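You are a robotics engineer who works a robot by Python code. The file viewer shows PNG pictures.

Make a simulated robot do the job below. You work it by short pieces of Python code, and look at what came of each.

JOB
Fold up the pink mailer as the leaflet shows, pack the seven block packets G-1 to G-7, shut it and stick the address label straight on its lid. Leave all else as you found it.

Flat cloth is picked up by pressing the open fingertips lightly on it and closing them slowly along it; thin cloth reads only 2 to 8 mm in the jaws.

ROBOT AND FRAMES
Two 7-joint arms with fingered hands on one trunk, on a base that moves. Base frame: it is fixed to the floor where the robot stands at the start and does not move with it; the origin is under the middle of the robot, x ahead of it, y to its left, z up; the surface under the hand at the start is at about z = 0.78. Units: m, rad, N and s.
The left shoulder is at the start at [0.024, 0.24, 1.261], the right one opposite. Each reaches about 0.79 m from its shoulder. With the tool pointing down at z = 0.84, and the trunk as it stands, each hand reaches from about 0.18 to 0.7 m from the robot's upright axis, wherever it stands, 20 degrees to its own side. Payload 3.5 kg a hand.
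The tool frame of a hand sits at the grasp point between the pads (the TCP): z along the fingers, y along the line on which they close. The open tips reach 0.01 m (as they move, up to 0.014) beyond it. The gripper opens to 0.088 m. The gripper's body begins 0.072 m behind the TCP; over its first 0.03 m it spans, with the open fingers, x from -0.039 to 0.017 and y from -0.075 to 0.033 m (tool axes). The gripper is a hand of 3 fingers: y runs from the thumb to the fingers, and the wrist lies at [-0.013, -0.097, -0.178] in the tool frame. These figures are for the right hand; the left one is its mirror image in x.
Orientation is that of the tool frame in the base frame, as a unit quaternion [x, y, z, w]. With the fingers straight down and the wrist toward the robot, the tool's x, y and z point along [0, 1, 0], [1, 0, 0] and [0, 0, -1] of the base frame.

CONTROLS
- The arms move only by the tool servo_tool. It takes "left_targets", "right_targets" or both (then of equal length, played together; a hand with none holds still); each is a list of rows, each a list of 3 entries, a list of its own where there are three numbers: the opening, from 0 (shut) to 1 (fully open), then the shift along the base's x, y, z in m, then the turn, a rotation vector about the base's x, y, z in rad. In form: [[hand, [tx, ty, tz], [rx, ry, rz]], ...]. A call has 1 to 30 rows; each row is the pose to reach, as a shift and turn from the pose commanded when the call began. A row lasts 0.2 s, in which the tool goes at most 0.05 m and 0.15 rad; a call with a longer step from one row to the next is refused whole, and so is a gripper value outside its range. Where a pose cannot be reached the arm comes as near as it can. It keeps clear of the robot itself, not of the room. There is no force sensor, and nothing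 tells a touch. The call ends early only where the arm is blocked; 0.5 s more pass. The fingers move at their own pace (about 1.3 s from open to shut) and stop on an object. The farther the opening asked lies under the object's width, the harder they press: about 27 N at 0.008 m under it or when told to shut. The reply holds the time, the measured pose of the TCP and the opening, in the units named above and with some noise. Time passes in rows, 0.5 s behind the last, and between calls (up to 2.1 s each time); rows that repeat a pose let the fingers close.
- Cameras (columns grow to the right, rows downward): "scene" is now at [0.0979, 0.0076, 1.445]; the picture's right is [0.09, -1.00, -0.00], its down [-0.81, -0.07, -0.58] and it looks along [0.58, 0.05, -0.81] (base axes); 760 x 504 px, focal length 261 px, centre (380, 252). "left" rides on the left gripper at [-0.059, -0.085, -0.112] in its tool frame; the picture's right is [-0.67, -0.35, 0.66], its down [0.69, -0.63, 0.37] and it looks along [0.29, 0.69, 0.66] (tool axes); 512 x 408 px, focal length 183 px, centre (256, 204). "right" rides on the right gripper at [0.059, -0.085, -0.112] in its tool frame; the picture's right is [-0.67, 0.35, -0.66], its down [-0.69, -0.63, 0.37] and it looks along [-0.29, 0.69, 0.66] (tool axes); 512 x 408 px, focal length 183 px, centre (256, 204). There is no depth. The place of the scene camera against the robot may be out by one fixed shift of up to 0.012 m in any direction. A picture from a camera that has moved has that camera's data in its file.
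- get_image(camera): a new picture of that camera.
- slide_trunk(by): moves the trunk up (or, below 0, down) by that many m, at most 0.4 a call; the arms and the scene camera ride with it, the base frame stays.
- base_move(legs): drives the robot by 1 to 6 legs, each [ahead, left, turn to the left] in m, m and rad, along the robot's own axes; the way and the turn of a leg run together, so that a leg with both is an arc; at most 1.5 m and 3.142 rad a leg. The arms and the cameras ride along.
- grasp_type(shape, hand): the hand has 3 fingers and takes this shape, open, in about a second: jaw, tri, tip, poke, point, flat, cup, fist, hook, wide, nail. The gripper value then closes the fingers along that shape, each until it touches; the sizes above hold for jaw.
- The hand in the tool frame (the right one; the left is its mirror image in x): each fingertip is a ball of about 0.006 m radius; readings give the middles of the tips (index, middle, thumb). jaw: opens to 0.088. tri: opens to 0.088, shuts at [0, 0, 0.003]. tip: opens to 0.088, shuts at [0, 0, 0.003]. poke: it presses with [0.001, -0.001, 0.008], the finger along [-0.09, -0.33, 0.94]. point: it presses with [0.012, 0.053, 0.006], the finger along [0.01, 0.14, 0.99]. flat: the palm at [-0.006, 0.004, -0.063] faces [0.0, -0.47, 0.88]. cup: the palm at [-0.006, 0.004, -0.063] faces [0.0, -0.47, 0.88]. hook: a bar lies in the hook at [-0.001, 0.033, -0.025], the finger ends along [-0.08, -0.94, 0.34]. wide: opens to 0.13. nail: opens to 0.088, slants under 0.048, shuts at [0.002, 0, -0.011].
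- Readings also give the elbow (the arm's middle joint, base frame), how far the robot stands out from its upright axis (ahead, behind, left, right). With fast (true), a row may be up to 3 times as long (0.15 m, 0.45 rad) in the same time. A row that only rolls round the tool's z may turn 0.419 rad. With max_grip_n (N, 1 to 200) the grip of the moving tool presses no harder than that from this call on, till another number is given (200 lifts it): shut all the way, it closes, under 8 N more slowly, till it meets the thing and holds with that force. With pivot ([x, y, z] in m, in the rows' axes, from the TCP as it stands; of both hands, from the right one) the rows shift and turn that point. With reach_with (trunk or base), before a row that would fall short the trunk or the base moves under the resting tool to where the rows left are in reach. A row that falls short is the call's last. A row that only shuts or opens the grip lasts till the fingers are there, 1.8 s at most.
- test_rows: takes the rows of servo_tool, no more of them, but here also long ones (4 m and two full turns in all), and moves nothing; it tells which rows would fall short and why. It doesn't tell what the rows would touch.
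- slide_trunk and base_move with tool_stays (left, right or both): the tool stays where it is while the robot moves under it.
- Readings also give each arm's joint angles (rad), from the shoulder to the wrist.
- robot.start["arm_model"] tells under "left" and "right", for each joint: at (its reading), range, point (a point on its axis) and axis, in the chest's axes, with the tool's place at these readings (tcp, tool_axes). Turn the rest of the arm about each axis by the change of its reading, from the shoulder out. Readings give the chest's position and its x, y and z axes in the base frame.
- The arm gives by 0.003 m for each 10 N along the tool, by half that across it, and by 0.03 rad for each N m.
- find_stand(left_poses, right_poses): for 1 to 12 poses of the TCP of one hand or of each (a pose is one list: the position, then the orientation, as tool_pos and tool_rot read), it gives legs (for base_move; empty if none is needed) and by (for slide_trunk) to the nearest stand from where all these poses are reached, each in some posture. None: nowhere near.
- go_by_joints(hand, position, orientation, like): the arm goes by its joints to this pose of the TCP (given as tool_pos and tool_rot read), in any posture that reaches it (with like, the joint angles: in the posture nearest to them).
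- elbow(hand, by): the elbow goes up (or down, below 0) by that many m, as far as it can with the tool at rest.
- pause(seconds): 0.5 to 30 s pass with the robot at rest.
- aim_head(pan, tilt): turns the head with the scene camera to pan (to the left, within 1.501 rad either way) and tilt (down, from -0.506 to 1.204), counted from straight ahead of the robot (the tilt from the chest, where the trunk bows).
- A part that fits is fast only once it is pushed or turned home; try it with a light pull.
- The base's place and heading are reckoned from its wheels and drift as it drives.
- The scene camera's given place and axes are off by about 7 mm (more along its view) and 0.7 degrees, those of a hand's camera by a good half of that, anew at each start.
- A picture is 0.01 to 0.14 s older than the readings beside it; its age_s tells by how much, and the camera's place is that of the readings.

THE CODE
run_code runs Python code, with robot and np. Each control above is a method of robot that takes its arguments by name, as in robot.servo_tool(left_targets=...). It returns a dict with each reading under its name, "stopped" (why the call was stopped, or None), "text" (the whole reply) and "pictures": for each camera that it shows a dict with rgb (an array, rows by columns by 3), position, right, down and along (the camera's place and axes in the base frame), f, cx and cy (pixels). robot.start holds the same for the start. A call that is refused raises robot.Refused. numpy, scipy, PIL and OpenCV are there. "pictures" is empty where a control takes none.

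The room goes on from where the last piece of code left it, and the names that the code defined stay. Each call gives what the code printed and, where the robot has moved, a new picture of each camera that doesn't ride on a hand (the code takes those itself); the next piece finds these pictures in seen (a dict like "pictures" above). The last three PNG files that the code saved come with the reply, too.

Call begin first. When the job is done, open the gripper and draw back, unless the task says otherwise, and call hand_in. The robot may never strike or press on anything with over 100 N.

Request:
begin()

```text
The code runs in /workdir/runs/start0.
time_s: 0.0
left_tool_pos: [0.3728, 0.1584, 0.9866]
left_tool_rot: [0.707, 0.707, 0.0, -0.001]
left_grip_width: 0.0877
left_shape: jaw
left_fingertips: [[-0.0049, 0.0486, 0.0025], [0.0085, 0.0497, 0.0026], [0.0, -0.0498, 0.0013]]
left_joint angles: [0.103, -0.161, -0.175, 2.361, 0.55, -2.243, 0.831]
left_elbow: [0.0679, 0.1868, 0.9661]
right_tool_pos: [0.451, -0.198, 1.039]
right_tool_rot: [0.707, 0.707, -0.001, -0.001]
right_grip_width: 0.0876
right_shape: jaw
right_fingertips: [[0.0045, 0.0488, 0.0016], [-0.009, 0.0493, 0.0033], [-0.0003, -0.0504, 0.0002]]
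right_joint angles: [0.457, -0.08, 0.089, 2.166, 0.827, -2.454, 0.922]
right_elbow: [0.168, -0.2072, 0.9946]
trunk travel left (down, up): [-0.336, 0.118]
robot x, y, heading: [0.0008, -0.0001, -0.002]
stands out: [0.515, 0.23, 0.303, 0.305]
chest position: [-0.017, -0.0014, 1.2608]
chest axes: [[0.9992, 0.0, -0.0403], [0.0, 1.0, 0.0001], [0.0403, -0.0001, 0.9992]]
head pan, tilt: [0.089, 0.913]
at 0 s; pictures: scene
```

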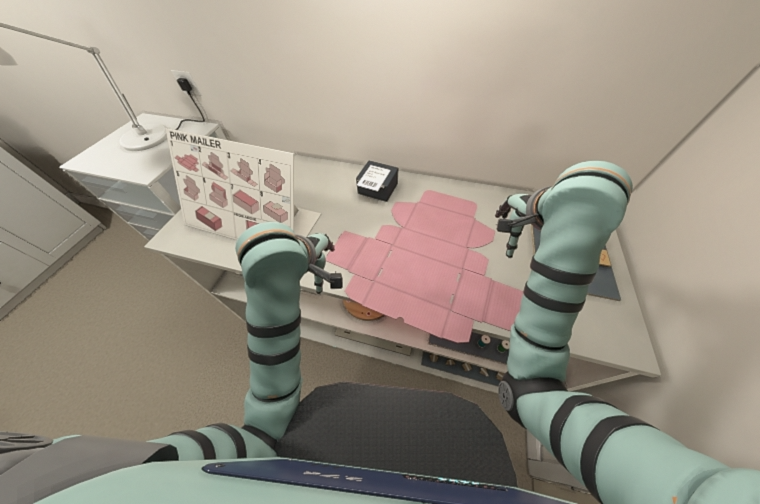

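```python
import numpy as np, cv2
from PIL import Image
print(robot.start.keys())
for c in ['scene','left','right']:
    r=robot.get_image(camera=c)
    p=r['pictures'][c]
    print(c,{k:v for k,v in p.items() if k!='rgb'})
    im=Image.fromarray(p['rgb']); im=im.resize((im.width*2,im.height*2),Image.LANCZOS); im.save(f'{c}.png')
print(robot.start['arm_model'])
print(r['text'])
```

```text
dict_keys(['stopped', 'text', 'time_s', 'left_tool_pos', 'left_tool_rot', 'left_grip_width', 'left_shape', 'left_fingertips', 'left_joint angles', 'left_elbow', 'right_tool_pos', 'right_tool_rot', 'right_grip_width', 'right_shape', 'right_fingertips', 'right_joint angles', 'right_elbow', 'trunk travel left (down, up)', 'robot x, y, heading', 'stands out', 'chest position', 'chest axes', 'head pan, tilt', 'pictures', 'arm_model'])
scene {'position': array([0.0979, 0.0076, 1.445 ]), 'right': array([ 0.0891, -0.996 , -0.0037]), 'down': array([-0.8116, -0.0705, -0.5799]), 'along': array([ 0.5774,  0.0547, -0.8146]), 'f': 261.2, 'cx': 380.0, 'cy': 252.0, 'age_s': 0.037}
left {'position': array([0.2876, 0.0995, 1.0991]), 'right': array([-0.3499, -0.6703, -0.6545]), 'down': array([-0.6296,  0.6856, -0.3656]), 'along': array([ 0.6937,  0.2841, -0.6619]), 'f': 182.7, 'cx': 256.0, 'cy': 204.0, 'age_s': 0.042}
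right {'position': array([ 0.3649, -0.1394,  1.1501]), 'right': array([ 0.3499, -0.6702,  0.6545]), 'down': array([-0.63  , -0.6854, -0.3652]), 'along': array([ 0.6934, -0.2846, -0.662 ]), 'f': 182.7, 'cx': 256.0, 'cy': 204.0, 'age_s': 0.056}
{'left': {'at': [0.10228, -0.16109, -0.17506, 2.36143, 0.54978, -2.24362, 0.83147], 'range': [[-1.15192, 2.96706], [-0.40143, 2.56563], [-2.56563, 2.56563], [0.03491, 2.51327], [-2.86234, 2.86234], [-2.86234, 2.86234], [-3.00197, 3.00197]], 'point': [[0.0381, 0.1732, 0.0011], [0.0401, 0.2405, 0.0012], [0.0485, 0.2259, -0.0875], [0.0962, 0.186, -0.291], [0.1745, 0.1761, -0.2365], [0.2945, 0.1709, -0.0836], [0.3293, 0.1709, -0.1262]], 'axis': [[0.0004, -0.9554, -0.2954], [0.9946, -0.0302, 0.099], [-0.0929, 0.1619, 0.9824], [-0.2182, -0.966, 0.1385], [-0.6173, 0.0267, -0.7863], [-0.8118, -0.5836, -0.0185], [-0.6336, -0.0001, 0.7736]], 'slides': [False, False, False, False, False, False, False], 'tcp': [0.3985, 0.1583, -0.2574], 'tool_axes': [[-0.0002, 1.0, 0.0], [0.9992, 0.0002, 0.0405], [0.0405, 0.0, -0.9992]]}, 'right': {'at': [0.45658, -0.08046, 0.08936, 2.16613, 0.82711, -2.45446, 0.92223], 'range': [[-1.15192, 2.96706], [-0.40143, 2.56563], [-2.56563, 2.56563], [0.03491, 2.51327], [-2.86234, 2.86234], [-2.86234, 2.86234], [-3.00197, 3.00197]], 'point': [[0.0381, -0.1729, 0.0012], [0.0469, -0.2396, 0.0031], [0.084, -0.2298, -0.0787], [0.1968, -0.2058, -0.2574], [0.269, -0.2049, -0.1943], [0.3704, -0.21, -0.0285], [0.4052, -0.21, -0.0711]], 'axis': [[-0.0004, -0.9553, 0.2956], [-0.8969, -0.1304, -0.4225], [0.4107, 0.1084, -0.9053], [0.0831, -0.9932, -0.0812], [0.5214, -0.0261, 0.8529], [0.8507, -0.5232, 0.0503], [0.6336, -0.0002, -0.7737]], 'slides': [False, False, False, False, False, False, False], 'tcp': [0.4744, -0.1974, -0.2023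], 'tool_axes': [[0.0001, 1.0, -0.0001], [0.9992, -0.0001, 0.0404], [0.0404, -0.0001, -0.9992]]}}
taken
at 0 s; pictures: scene.png, left.png, right.png
```

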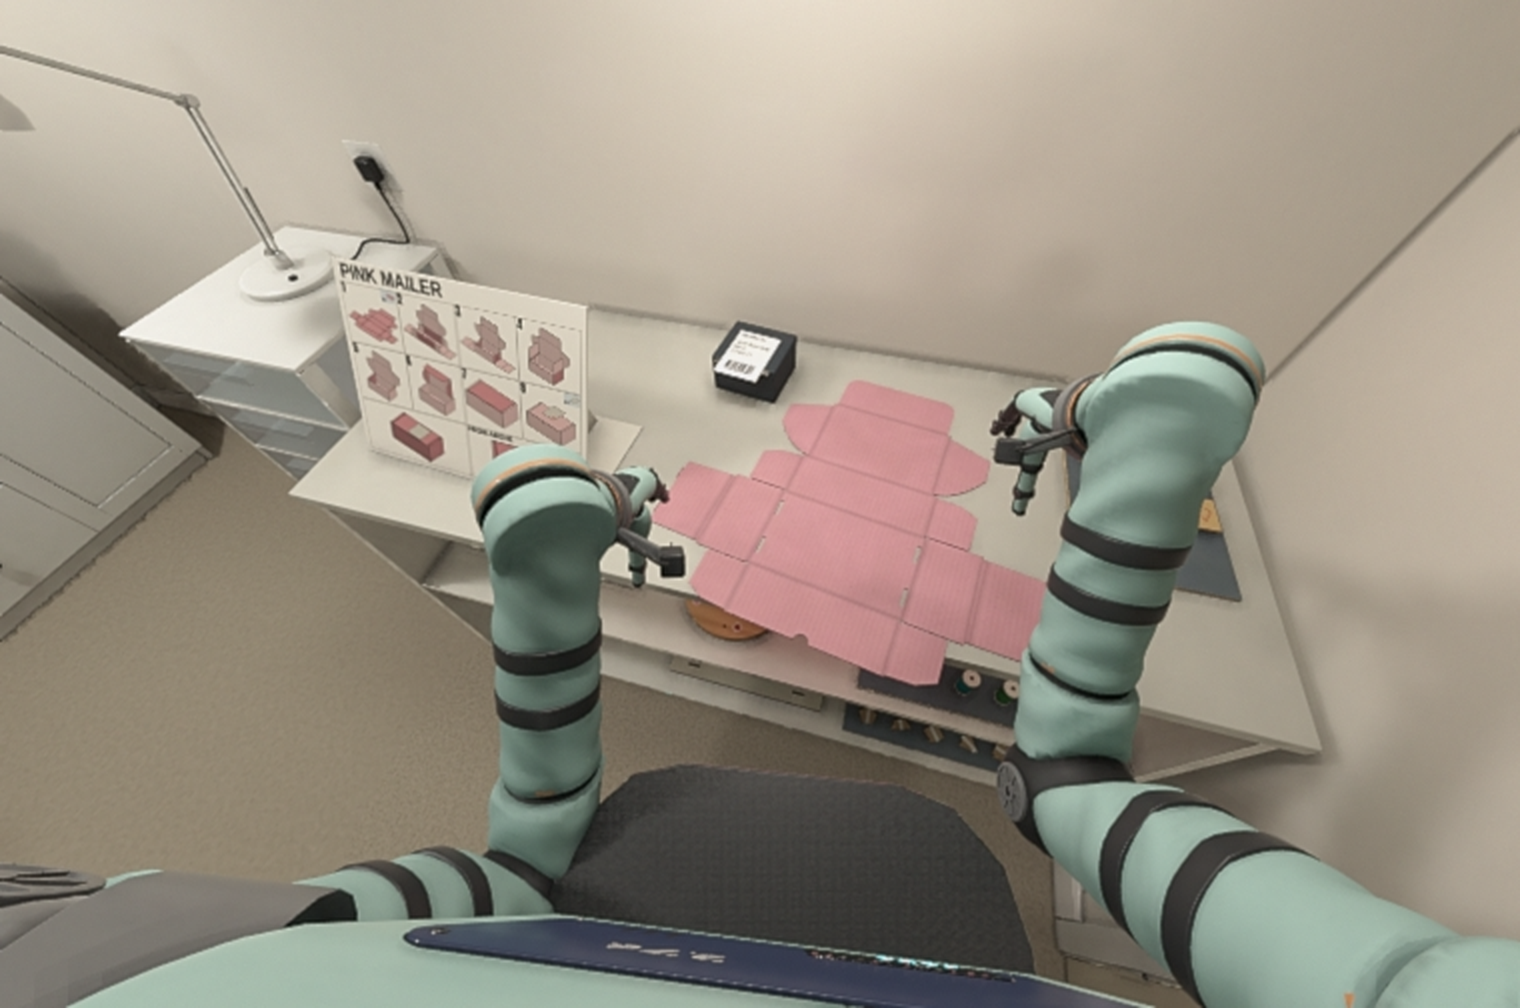

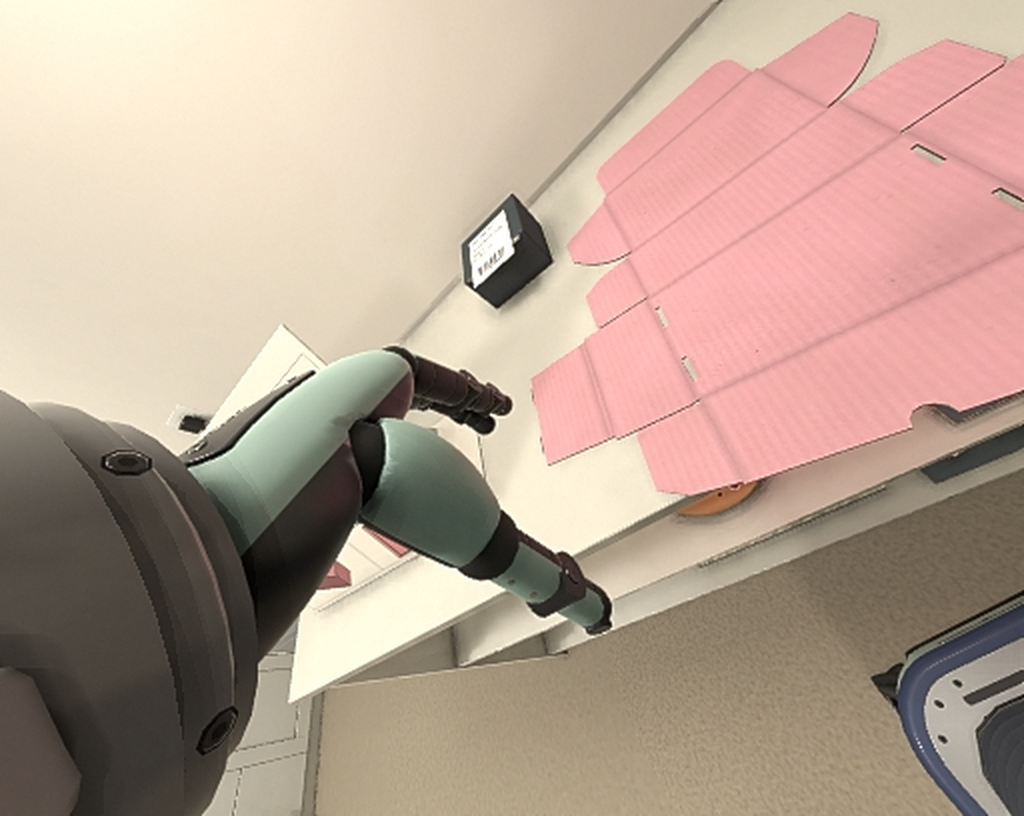

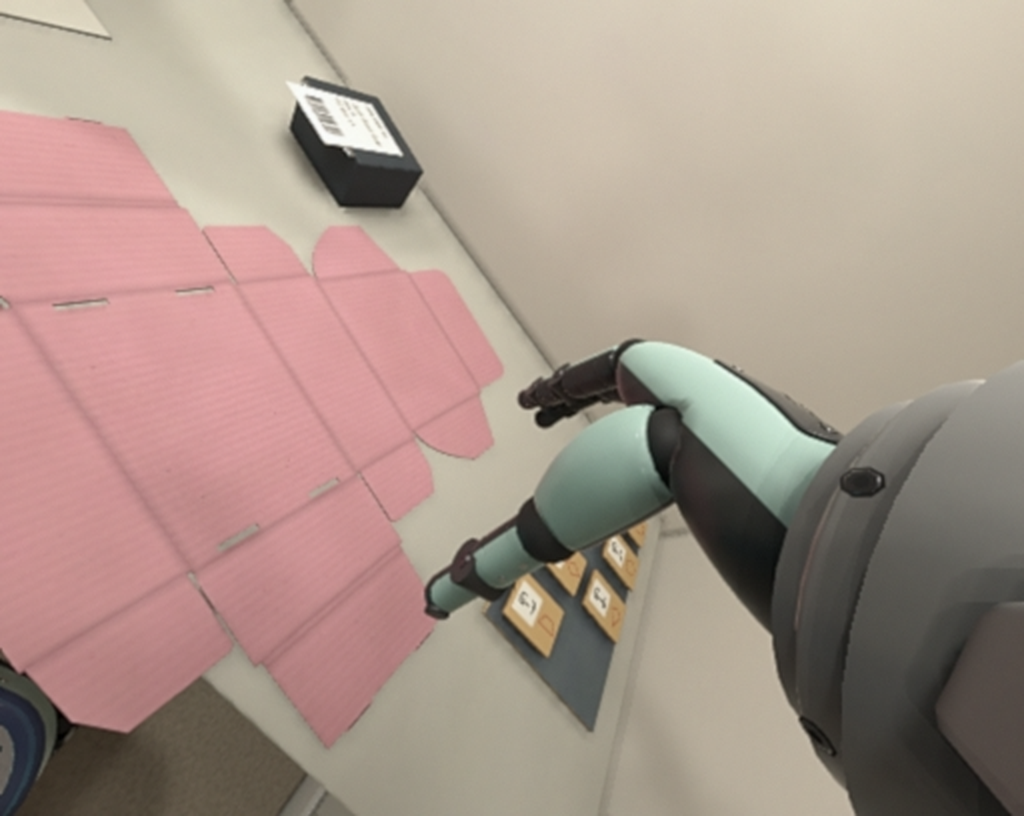

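```python
import numpy as np, cv2
from PIL import Image, ImageDraw
from scipy.spatial.transform import Rotation as Rot, Slerp
np.set_printoptions(precision=4,suppress=True)
S={'last':robot.start}
def upd(r):
    if 'left_tool_pos' in r: S['last']=r
    return r
def ray(p,u,v):
    d=np.array(p['along'])+np.array(p['right'])*(u-p['cx'])/p['f']+np.array(p['down'])*(v-p['cy'])/p['f']
    return np.array(p['position']),d/np.linalg.norm(d)
def onz(p,u,v,z=0.78):
    o,d=ray(p,u,v); return o+d*(z-o[2])/d[2]
def proj(p,X):
    X=np.atleast_2d(X)-np.array(p['position'])
    z=X@p['along']
    return np.stack([p['cx']+p['f']*(X@p['right'])/z,p['cy']+p['f']*(X@p['down'])/z],-1)
def tri(obs):
    A=np.zeros((3,3));b=np.zeros(3)
    for p,u,v in obs:
        o,d=ray(p,u,v);M=np.eye(3)-np.outer(d,d);A+=M;b+=M@o
    X=np.linalg.solve(A,b)
    return X,[np.round(proj(p,X)[0]-[u,v],1) for p,u,v in obs]
def pic(c):
    r=robot.get_image(camera=c); return r['pictures'][c]
def save(p,name,k=2,box=None):
    im=Image.fromarray(p['rgb'] if isinstance(p,dict) else p)
    if box: im=im.crop(box)
    im=im.resize((int(im.width*k),int(im.height*k)),Image.LANCZOS); im.save(name+'.png')
sc=pic('scene'); L0=pic('left'); R0=pic('right')
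for n,(u,v) in dict(tab_fl=(145,246),tab_fr=(660,376),leaf_bl=(185,226),leaf_br=(293,244),base_fl=(374,281),base_fr=(450,310),base_br=(462,268),base_bl=(392,245),label=(377,195),mat=(620,299),tab_b1=(297,153),tab_b2=(530,190)).items():
    print(n,onz(sc,u,v))
print(r.keys())
```

```text
tab_fl [0.5278 0.8013 0.78  ]
tab_fr [ 0.2728 -0.6286  0.78  ]
leaf_bl [0.6197 0.7177 0.78  ]
leaf_br [0.5765 0.3324 0.78  ]
base_fl [0.465  0.0604 0.78  ]
base_fr [ 0.3944 -0.1529  0.78  ]
base_br [ 0.532  -0.1973  0.78  ]
base_bl [0.5998 0.0166 0.78  ]
label [0.8262 0.0864 0.78  ]
mat [ 0.4679 -0.6219  0.78  ]
tab_b1 [1.0576 0.4534 0.78  ]
tab_b2 [ 0.9021 -0.4826  0.78  ]
dict_keys(['stopped', 'text', 'taken', 'pictures'])
at 0 s; pictures: none, as the robot has not moved
```

```python
CMD={}
def meas(h,r=None):
    r=r or S['last']; return np.array(r[h+'_tool_pos'],float),Rot.from_quat(r[h+'_tool_rot'])
def sync(h=None):
    for k in ([h] if h else ['left','right']):
        p,R=meas(k); CMD[k]=[p,R,CMD[k][2] if k in CMD else 1.0]
sync()
def brief(r):
    s=f"t={r['time_s']} stop={r['stopped']}"
    for h in ['left','right']:
        p,R=meas(h,r); e=p-CMD[h][0]; er=(R*CMD[h][1].inv()).as_rotvec()
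        s+=f"\n  {h[0]} pos={p} err(mm)={np.round(e*1000,1)} rerr={np.round(er,3)} w={r[h+'_grip_width']}"
    return s
def interp(h,wps,step=0.03,rstep=0.12):
    # wps: list of (pos,Rot,grip[,nrows]); None keeps
    p0,R0_,g0=CMD[h]; out=[]
    for w in wps:
        p1=p0 if w[0] is None else np.array(w[0],float); R1=R0_ if w[1] is None else w[1]; g1=g0 if (len(w)<3 or w[2] is None) else w[2]
        rv=(R1*R0_.inv()).as_rotvec()
        n=max(1,int(np.ceil(np.linalg.norm(p1-p0)/step-1e-6)),int(np.ceil(np.linalg.norm(rv)/rstep-1e-6)))
        if len(w)>3: n=max(n,w[3])
        for i in range(1,n+1):
            t=i/n; out.append((p0+(p1-p0)*t,Rot.from_rotvec(rv*t)*R0_,g1))
        p0,R0_,g0=p1,R1,g1
    return out
def torows(h,seq):
    p0,R0_,_=CMD[h]
    return [[float(g),[float(x) for x in p-p0],[float(x) for x in (R*R0_.inv()).as_rotvec()]] for p,R,g in seq]
def play(L=None,R=None,quiet=False,**kw):
    seqs={h:list(s) for h,s in (('left',L),('right',R)) if s}
    n=max(len(s) for s in seqs.values())
    for s in seqs.values(): s+= [s[-1]]*(n-len(s))
    i=0
    while i<n:
        m=min(30,n-i)
        # keep total turn under ~3 rad
        for h,s in seqs.items():
            for j in range(m):
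                if (s[i+j][1]*CMD[h][1].inv()).magnitude()>2.8: m=min(m,j); break
        args={h+'_targets':torows(h,s[i:i+m]) for h,s in seqs.items()}
        r=upd(robot.servo_tool(**args,**kw))
        for h,s in seqs.items(): CMD[h]=[np.array(s[i+m-1][0]),s[i+m-1][1],s[i+m-1][2]]
        short=('short' in r['text'].split('time_s')[0]) 
        if r['stopped'] or short:
            print('!!',r['text'].split('time_s')[0]); print(brief(r))
            for h in seqs: sync(h)
            S['ok']=False
            return r
        i+=m
    S['ok']=True
    if not quiet: print(brief(r))
    return r
def move(h,wps,step=0.03,rstep=0.12,**kw):
    s=interp(h,wps,step,rstep)
    return play(L=s if h=='left' else None,R=s if h=='right' else None,**kw)
def test(h,wps):
    p0,R0_,g0=CMD[h]; seq=[]
    for w in wps:
        p0=p0 if w[0] is None else np.array(w[0],float); R0_=R0_ if w[1] is None else w[1]; seq.append((p0,R0_,g0))
    r=robot.test_rows(**{h+'_targets':torows(h,seq)}); print(r['text']); return r
RD=Rot.from_matrix(np.array([[0,1,0],[1,0,0],[0,0,-1]]).T)
def rz(d): return Rot.from_euler('z',d,degrees=True)
def ry(d): return Rot.from_euler('y',d,degrees=True)
def rx(d): return Rot.from_euler('x',d,degrees=True)
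CAMP={'left':np.array([-0.059,-0.085,-0.112]),'right':np.array([0.059,-0.085,-0.112])}
CAMA={'left':np.array([0.29,0.69,0.66]),'right':np.array([-0.29,0.69,0.66])}
# leaflet geometry
for n,(u,v) in dict(tl=(166,129),tr=(294,153)).items():
    o,d=ray(sc,u,v)
    for z in (0.98,1.02,1.06): print(n,onz(sc,u,v,z))
Rl=rz(10)*ry(-35)*RD
print(Rl.apply(CAMA['left']),Rl.apply(CAMP['left']))
r=test('left',[([0.36,0.35,1.02],RD),([0.42,0.62,0.98],Rl)])
```

```text
tl [0.8635 0.7882 0.98  ]
tl [0.7976 0.721  1.02  ]
tl [0.7318 0.6539 1.06  ]
tr [0.7682 0.3283 0.98  ]
tr [0.7106 0.3007 1.02  ]
tr [0.6529 0.2731 1.06  ]
[ 0.8791  0.4495 -0.1449] [-0.1216 -0.0813  0.043 ]
every row is in reach
left fingertips at the last pose, as now bent (base frame): [[0.46, 0.622, 1.007], [0.459, 0.636, 1.007], [0.379, 0.613, 0.951]]
at 0 s; pictures: scene
```

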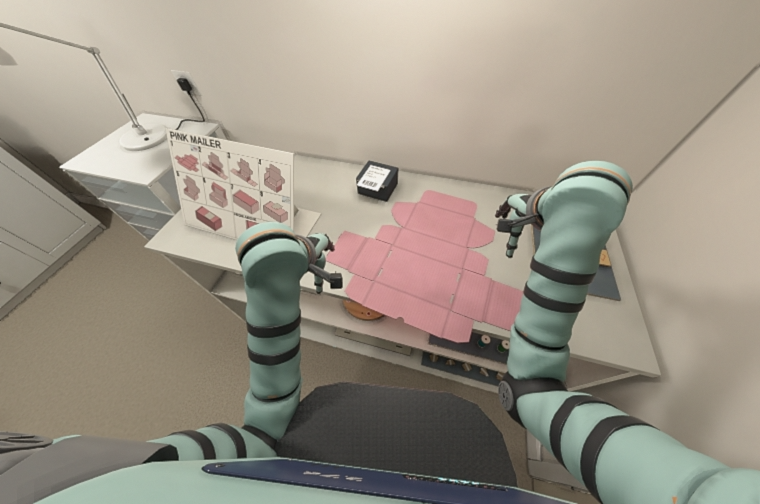

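```python
Rl=rz(0)*ry(-25)*RD
r=move('left',[([0.36,0.35,1.02],RD),([0.47,0.66,0.98],Rl)],step=0.04)
print(r['text'][:200])
L1=pic('left'); save(L1,'a',2.5)
```

```text
t=3.5 stop=None
  l pos=[0.469  0.6633 0.9781] err(mm)=[-1.   3.3 -1.9] rerr=[-0.001 -0.004 -0.   ] w=0.0877
  r pos=[ 0.4508 -0.1975  1.0389] err(mm)=[-0.2  0.5 -0.1] rerr=[0. 0. 0.] w=0.0877
time_s: 3.5
left_tool_pos: [0.469, 0.6633, 0.9781]
left_tool_rot: [0.69, 0.69, 0.154, 0.155]
left_grip_width: 0.0877
left_shape: jaw
left_fingertips: [[-0.0049, 0.0486, 0.0025], [0.0085, 0.0497, 0.002
at 3 s; pictures: scene, a.png
```

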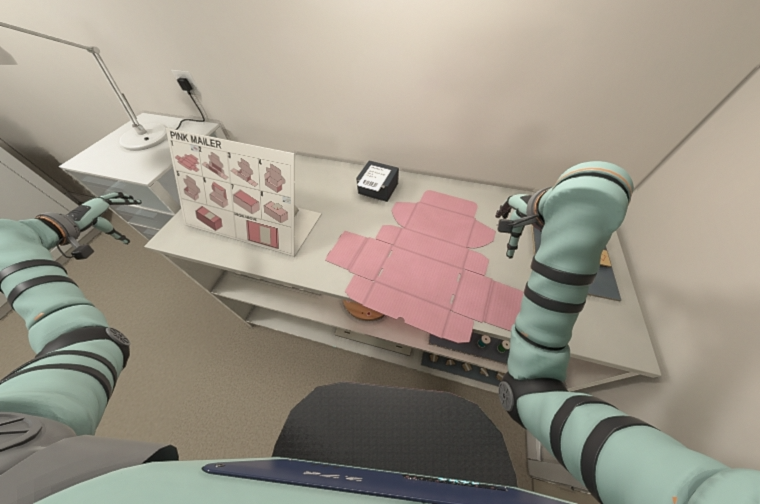

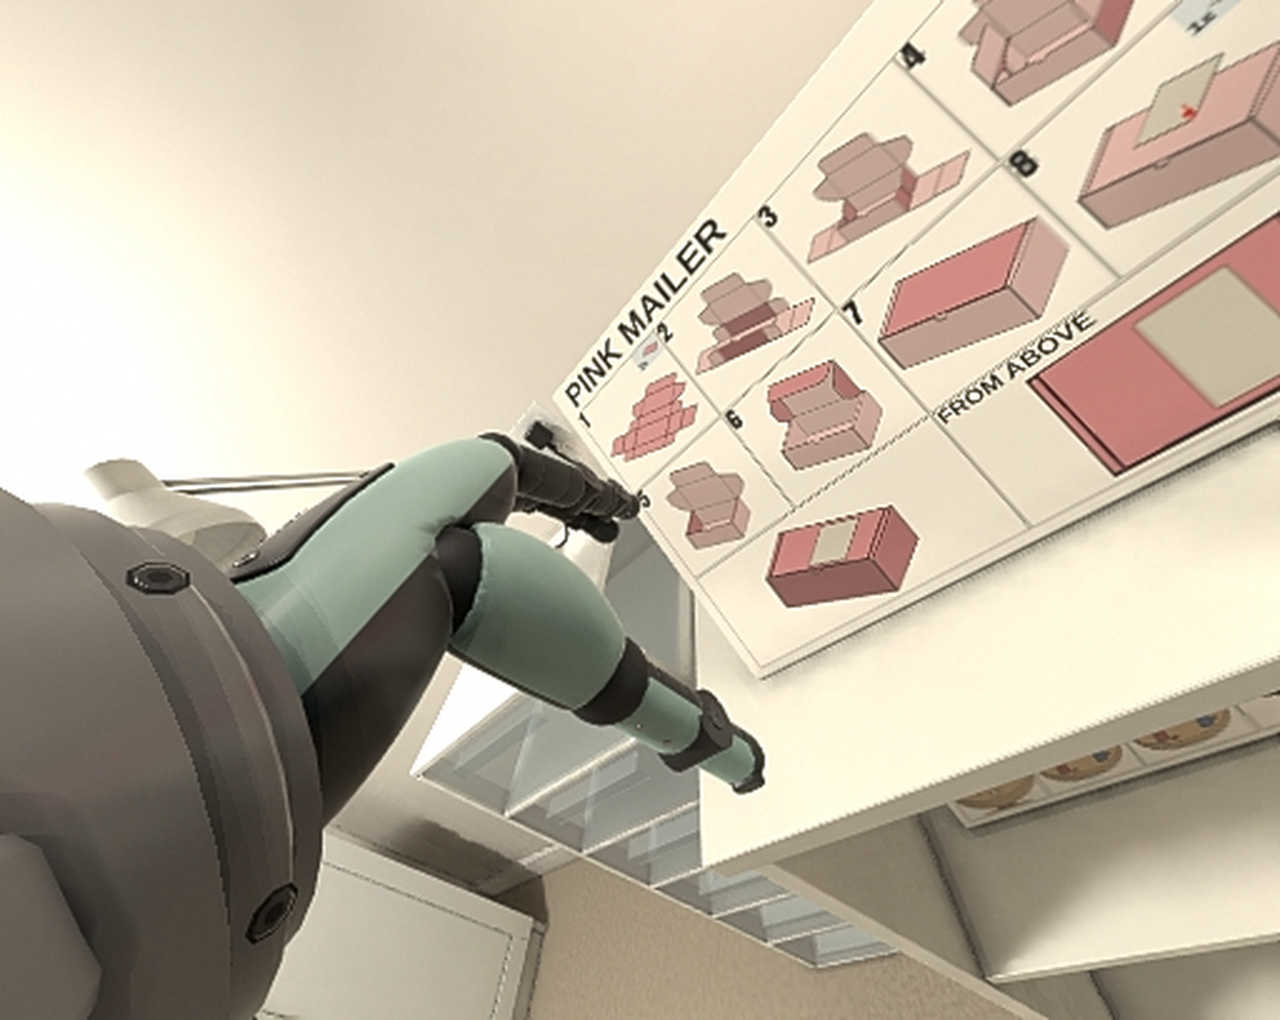

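```python
sc=seen['scene']
TL,e=tri([(sc,166,128.5),(L1,553/2.5,396/2.5)]);print(TL,e)
BL,e=tri([(sc,186.5,226),(L1,762/2.5,680/2.5)]);print(BL,e)
BR=onz(sc,293,256,BL[2]);print(BR)
TR=TL+BR-BL; print(TR,proj(sc,TR))
def rect(p,O,U,V,w,h):
    # image of the plane O + s U + t V
    s,t=np.meshgrid((np.arange(w)+.5)/w,(np.arange(h)+.5)/h)
    X=O+s[...,None]*U+t[...,None]*V
    uv=proj(p,X.reshape(-1,3)).reshape(h,w,2).astype(np.float32)
    return cv2.remap(p['rgb'],uv[...,0]-.5,uv[...,1]-.5,cv2.INTER_CUBIC)
Image.fromarray(rect(L1,TL,BR-BL,BL-TL,1400,1050)).save('a.png')
```

```text
[0.7784 0.7055 1.0361] [array([-2.1, -1.3]), array([2.3, 0.1])]
[0.6504 0.753  0.745 ] [array([-0.3, -0.8]), array([1.2, 0.9])]
[0.5534 0.3366 0.745 ]
[0.6814 0.2891 1.0361] [[294.0854 154.3005]]
at 3 s; pictures: a.png
```

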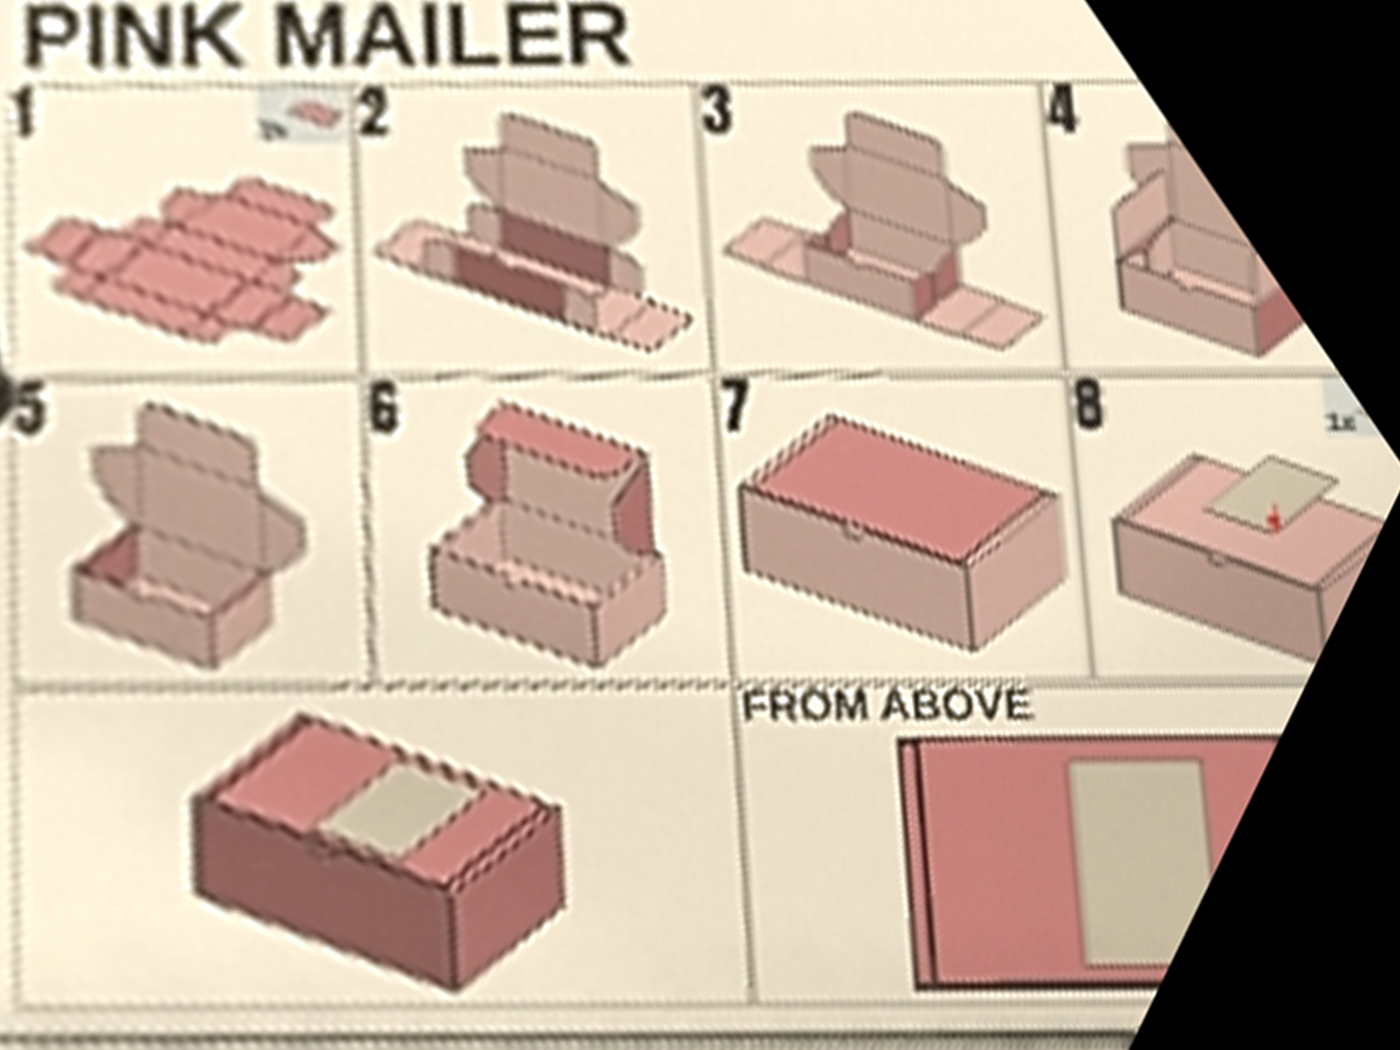

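```python
r=move('left',[([0.55,0.68,1.04],Rl)],step=0.03,quiet=True); L2=pic('left')
r=move('left',[([0.51,0.52,1.02],Rl)],step=0.03,quiet=True); L3=pic('left')
r=move('left',[([0.48,0.50,0.92],Rl)],step=0.03); L4=pic('left')
save(L2,'a',2.5);save(L3,'b',2.5);save(L4,'c',2.5)
```

```text
t=9.2 stop=None
  l pos=[0.4763 0.5009 0.9196] err(mm)=[-3.7  0.9 -0.4] rerr=[-0.     0.     0.001] w=0.0877
  r pos=[ 0.4518 -0.1959  1.0379] err(mm)=[ 0.8  2.1 -1.1] rerr=[0. 0. 0.] w=0.0877
at 9 s; pictures: scene, a.png, b.png, c.png
```

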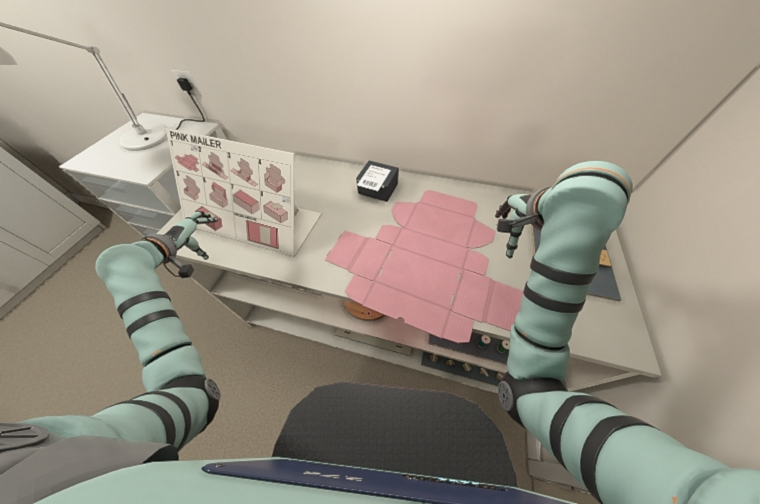

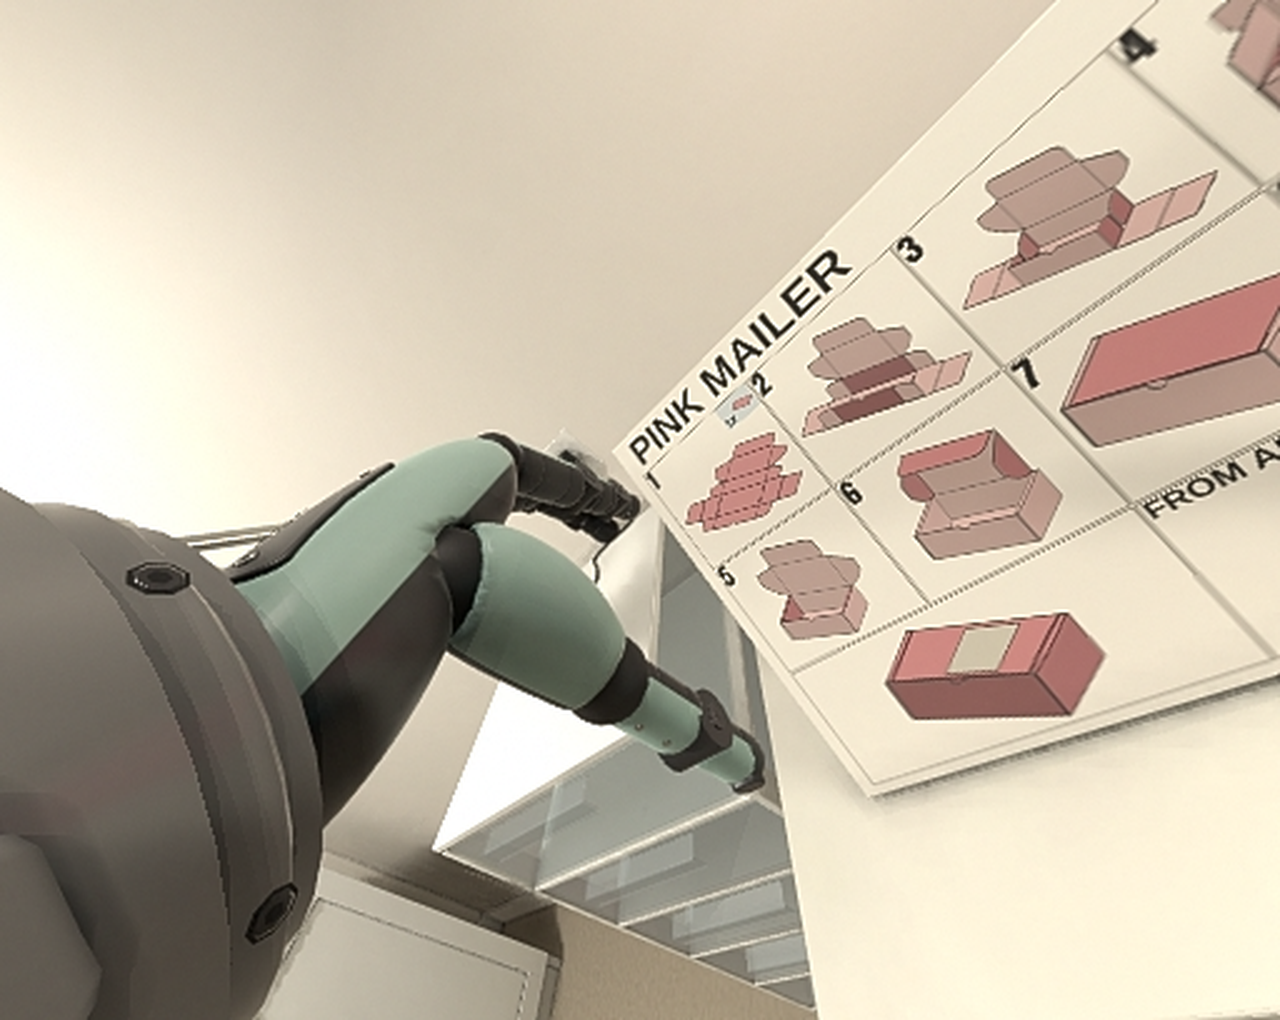

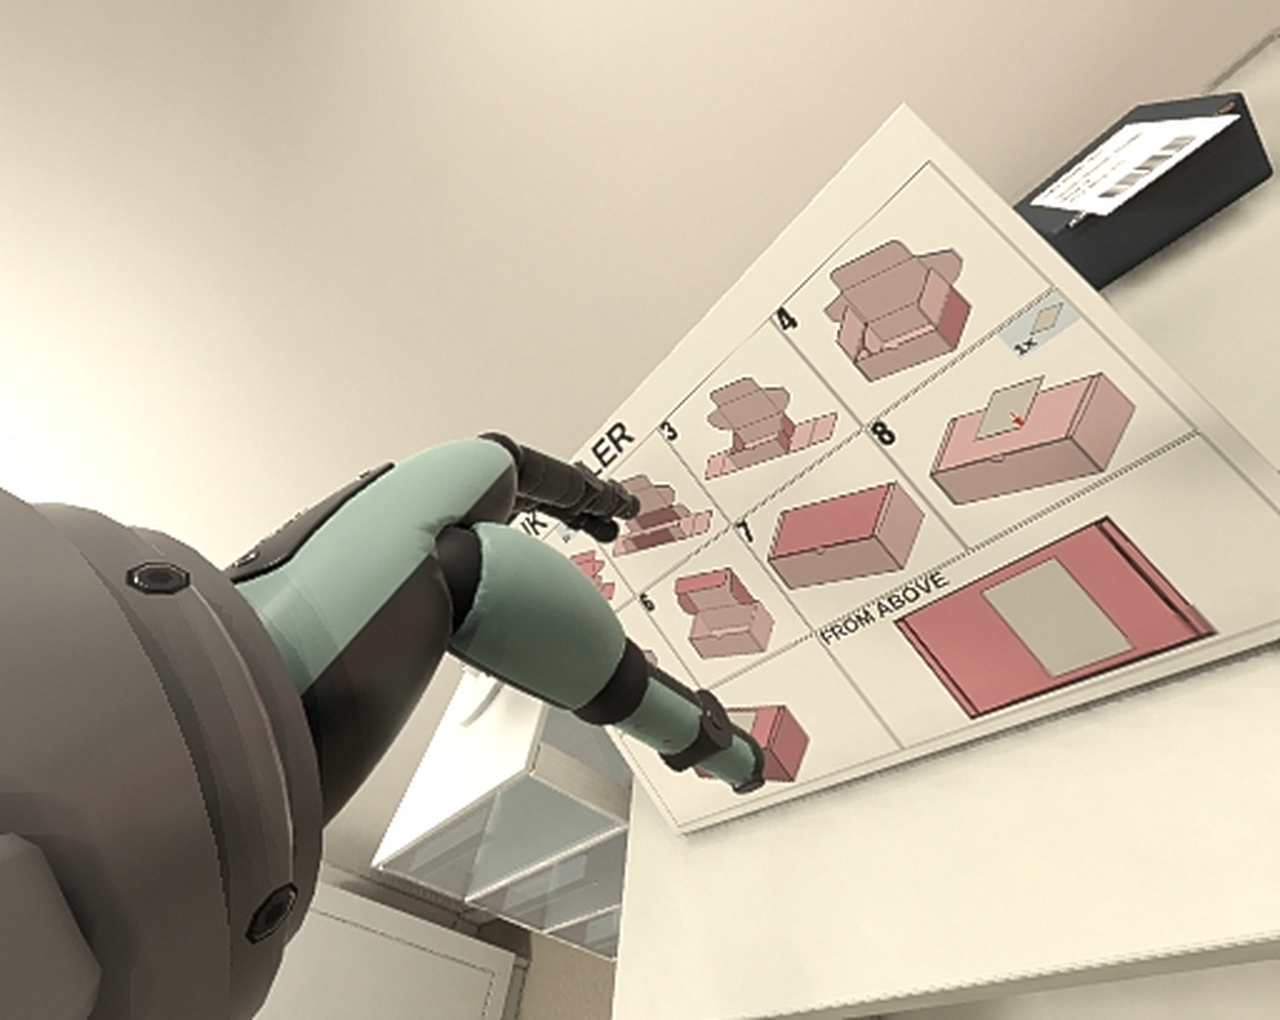

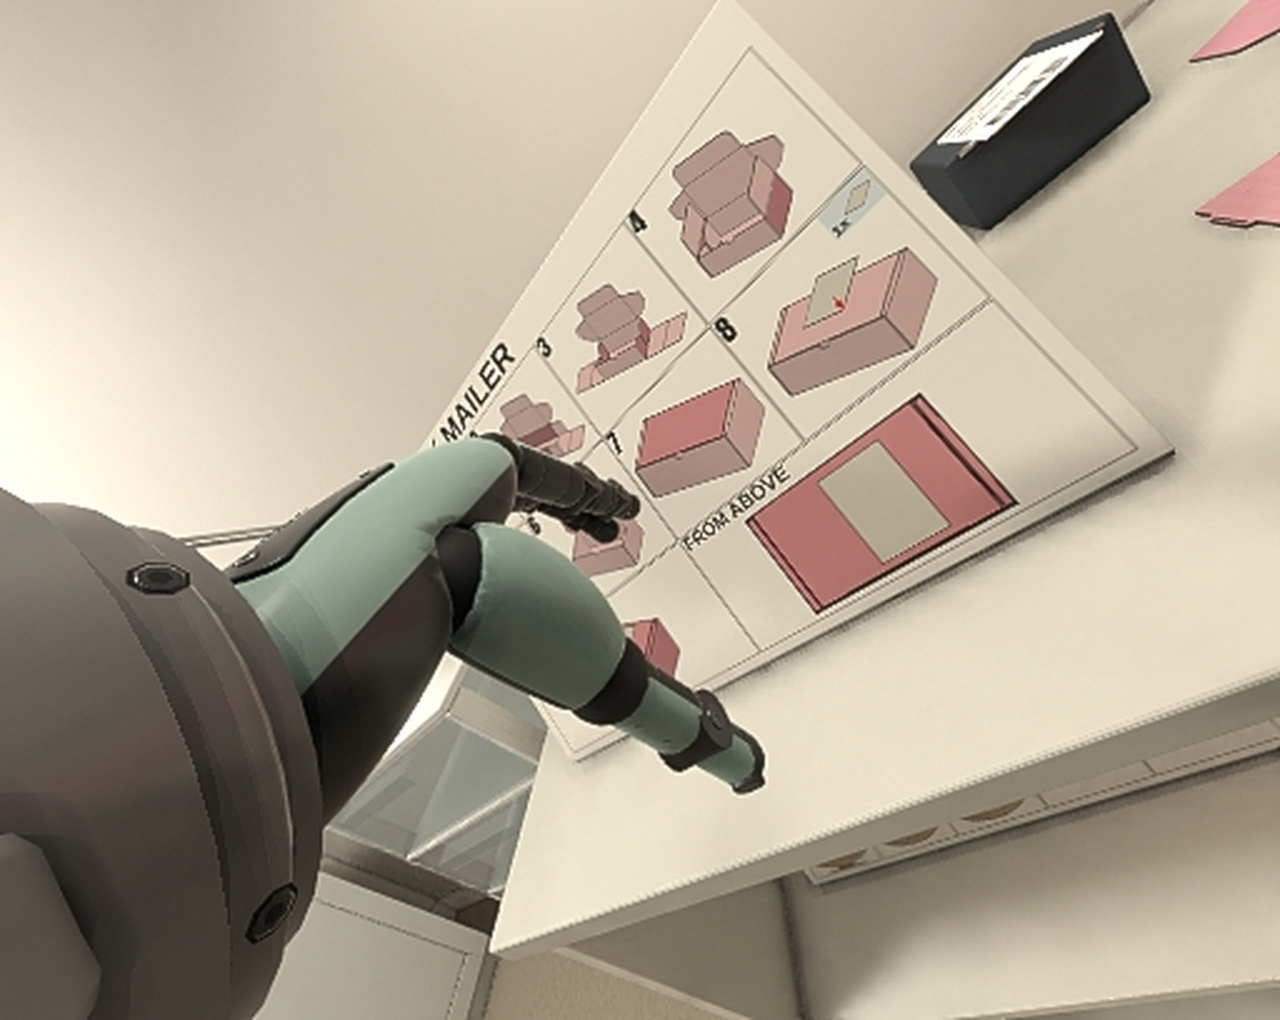

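```python
k=2.5
TL,e=tri([(L1,553/k,396/k),(L2,612/k,446/k),(sc,166,128.5)]);print(TL,e)
BL,e=tri([(L1,762/k,680/k),(L2,872/k,797/k),(L3,683/k,835/k),(L4,578/k,762/k)]);print(BL,e)
TR,e=tri([(L3,904/k,102/k),(sc,294,153)]);print(TR,e)
BR,e=tri([(L4,1174/k,452/k),(sc,293,256)]);print(BR,e)
Image.fromarray(rect(L2,TL,TR-TL,BL-TL,1600,1200)).save('a.png')
Image.fromarray(rect(L3,TL,TR-TL,BL-TL,1600,1200)).save('b.png')
Image.fromarray(rect(L4,TL,TR-TL,BL-TL,1600,1200)).save('c.png')
```

```text
[0.7792 0.7064 1.0372] [array([1.7, 0. ]), array([1.4, 0.4]), array([-2.5, -1.8])]
[0.6219 0.7394 0.7746] [array([0.6, 0.6]), array([ 0.3, -0.7]), array([-1. , -0.5]), array([0.2, 0.3])]
[0.6847 0.2898 1.0378] [array([0.1, 0. ]), array([-0. , -0.1])]
[0.5375 0.3257 0.7671] [array([-1.5, -0.6]), array([0. , 0.4])]
at 9 s; pictures: a.png, b.png, c.png
```

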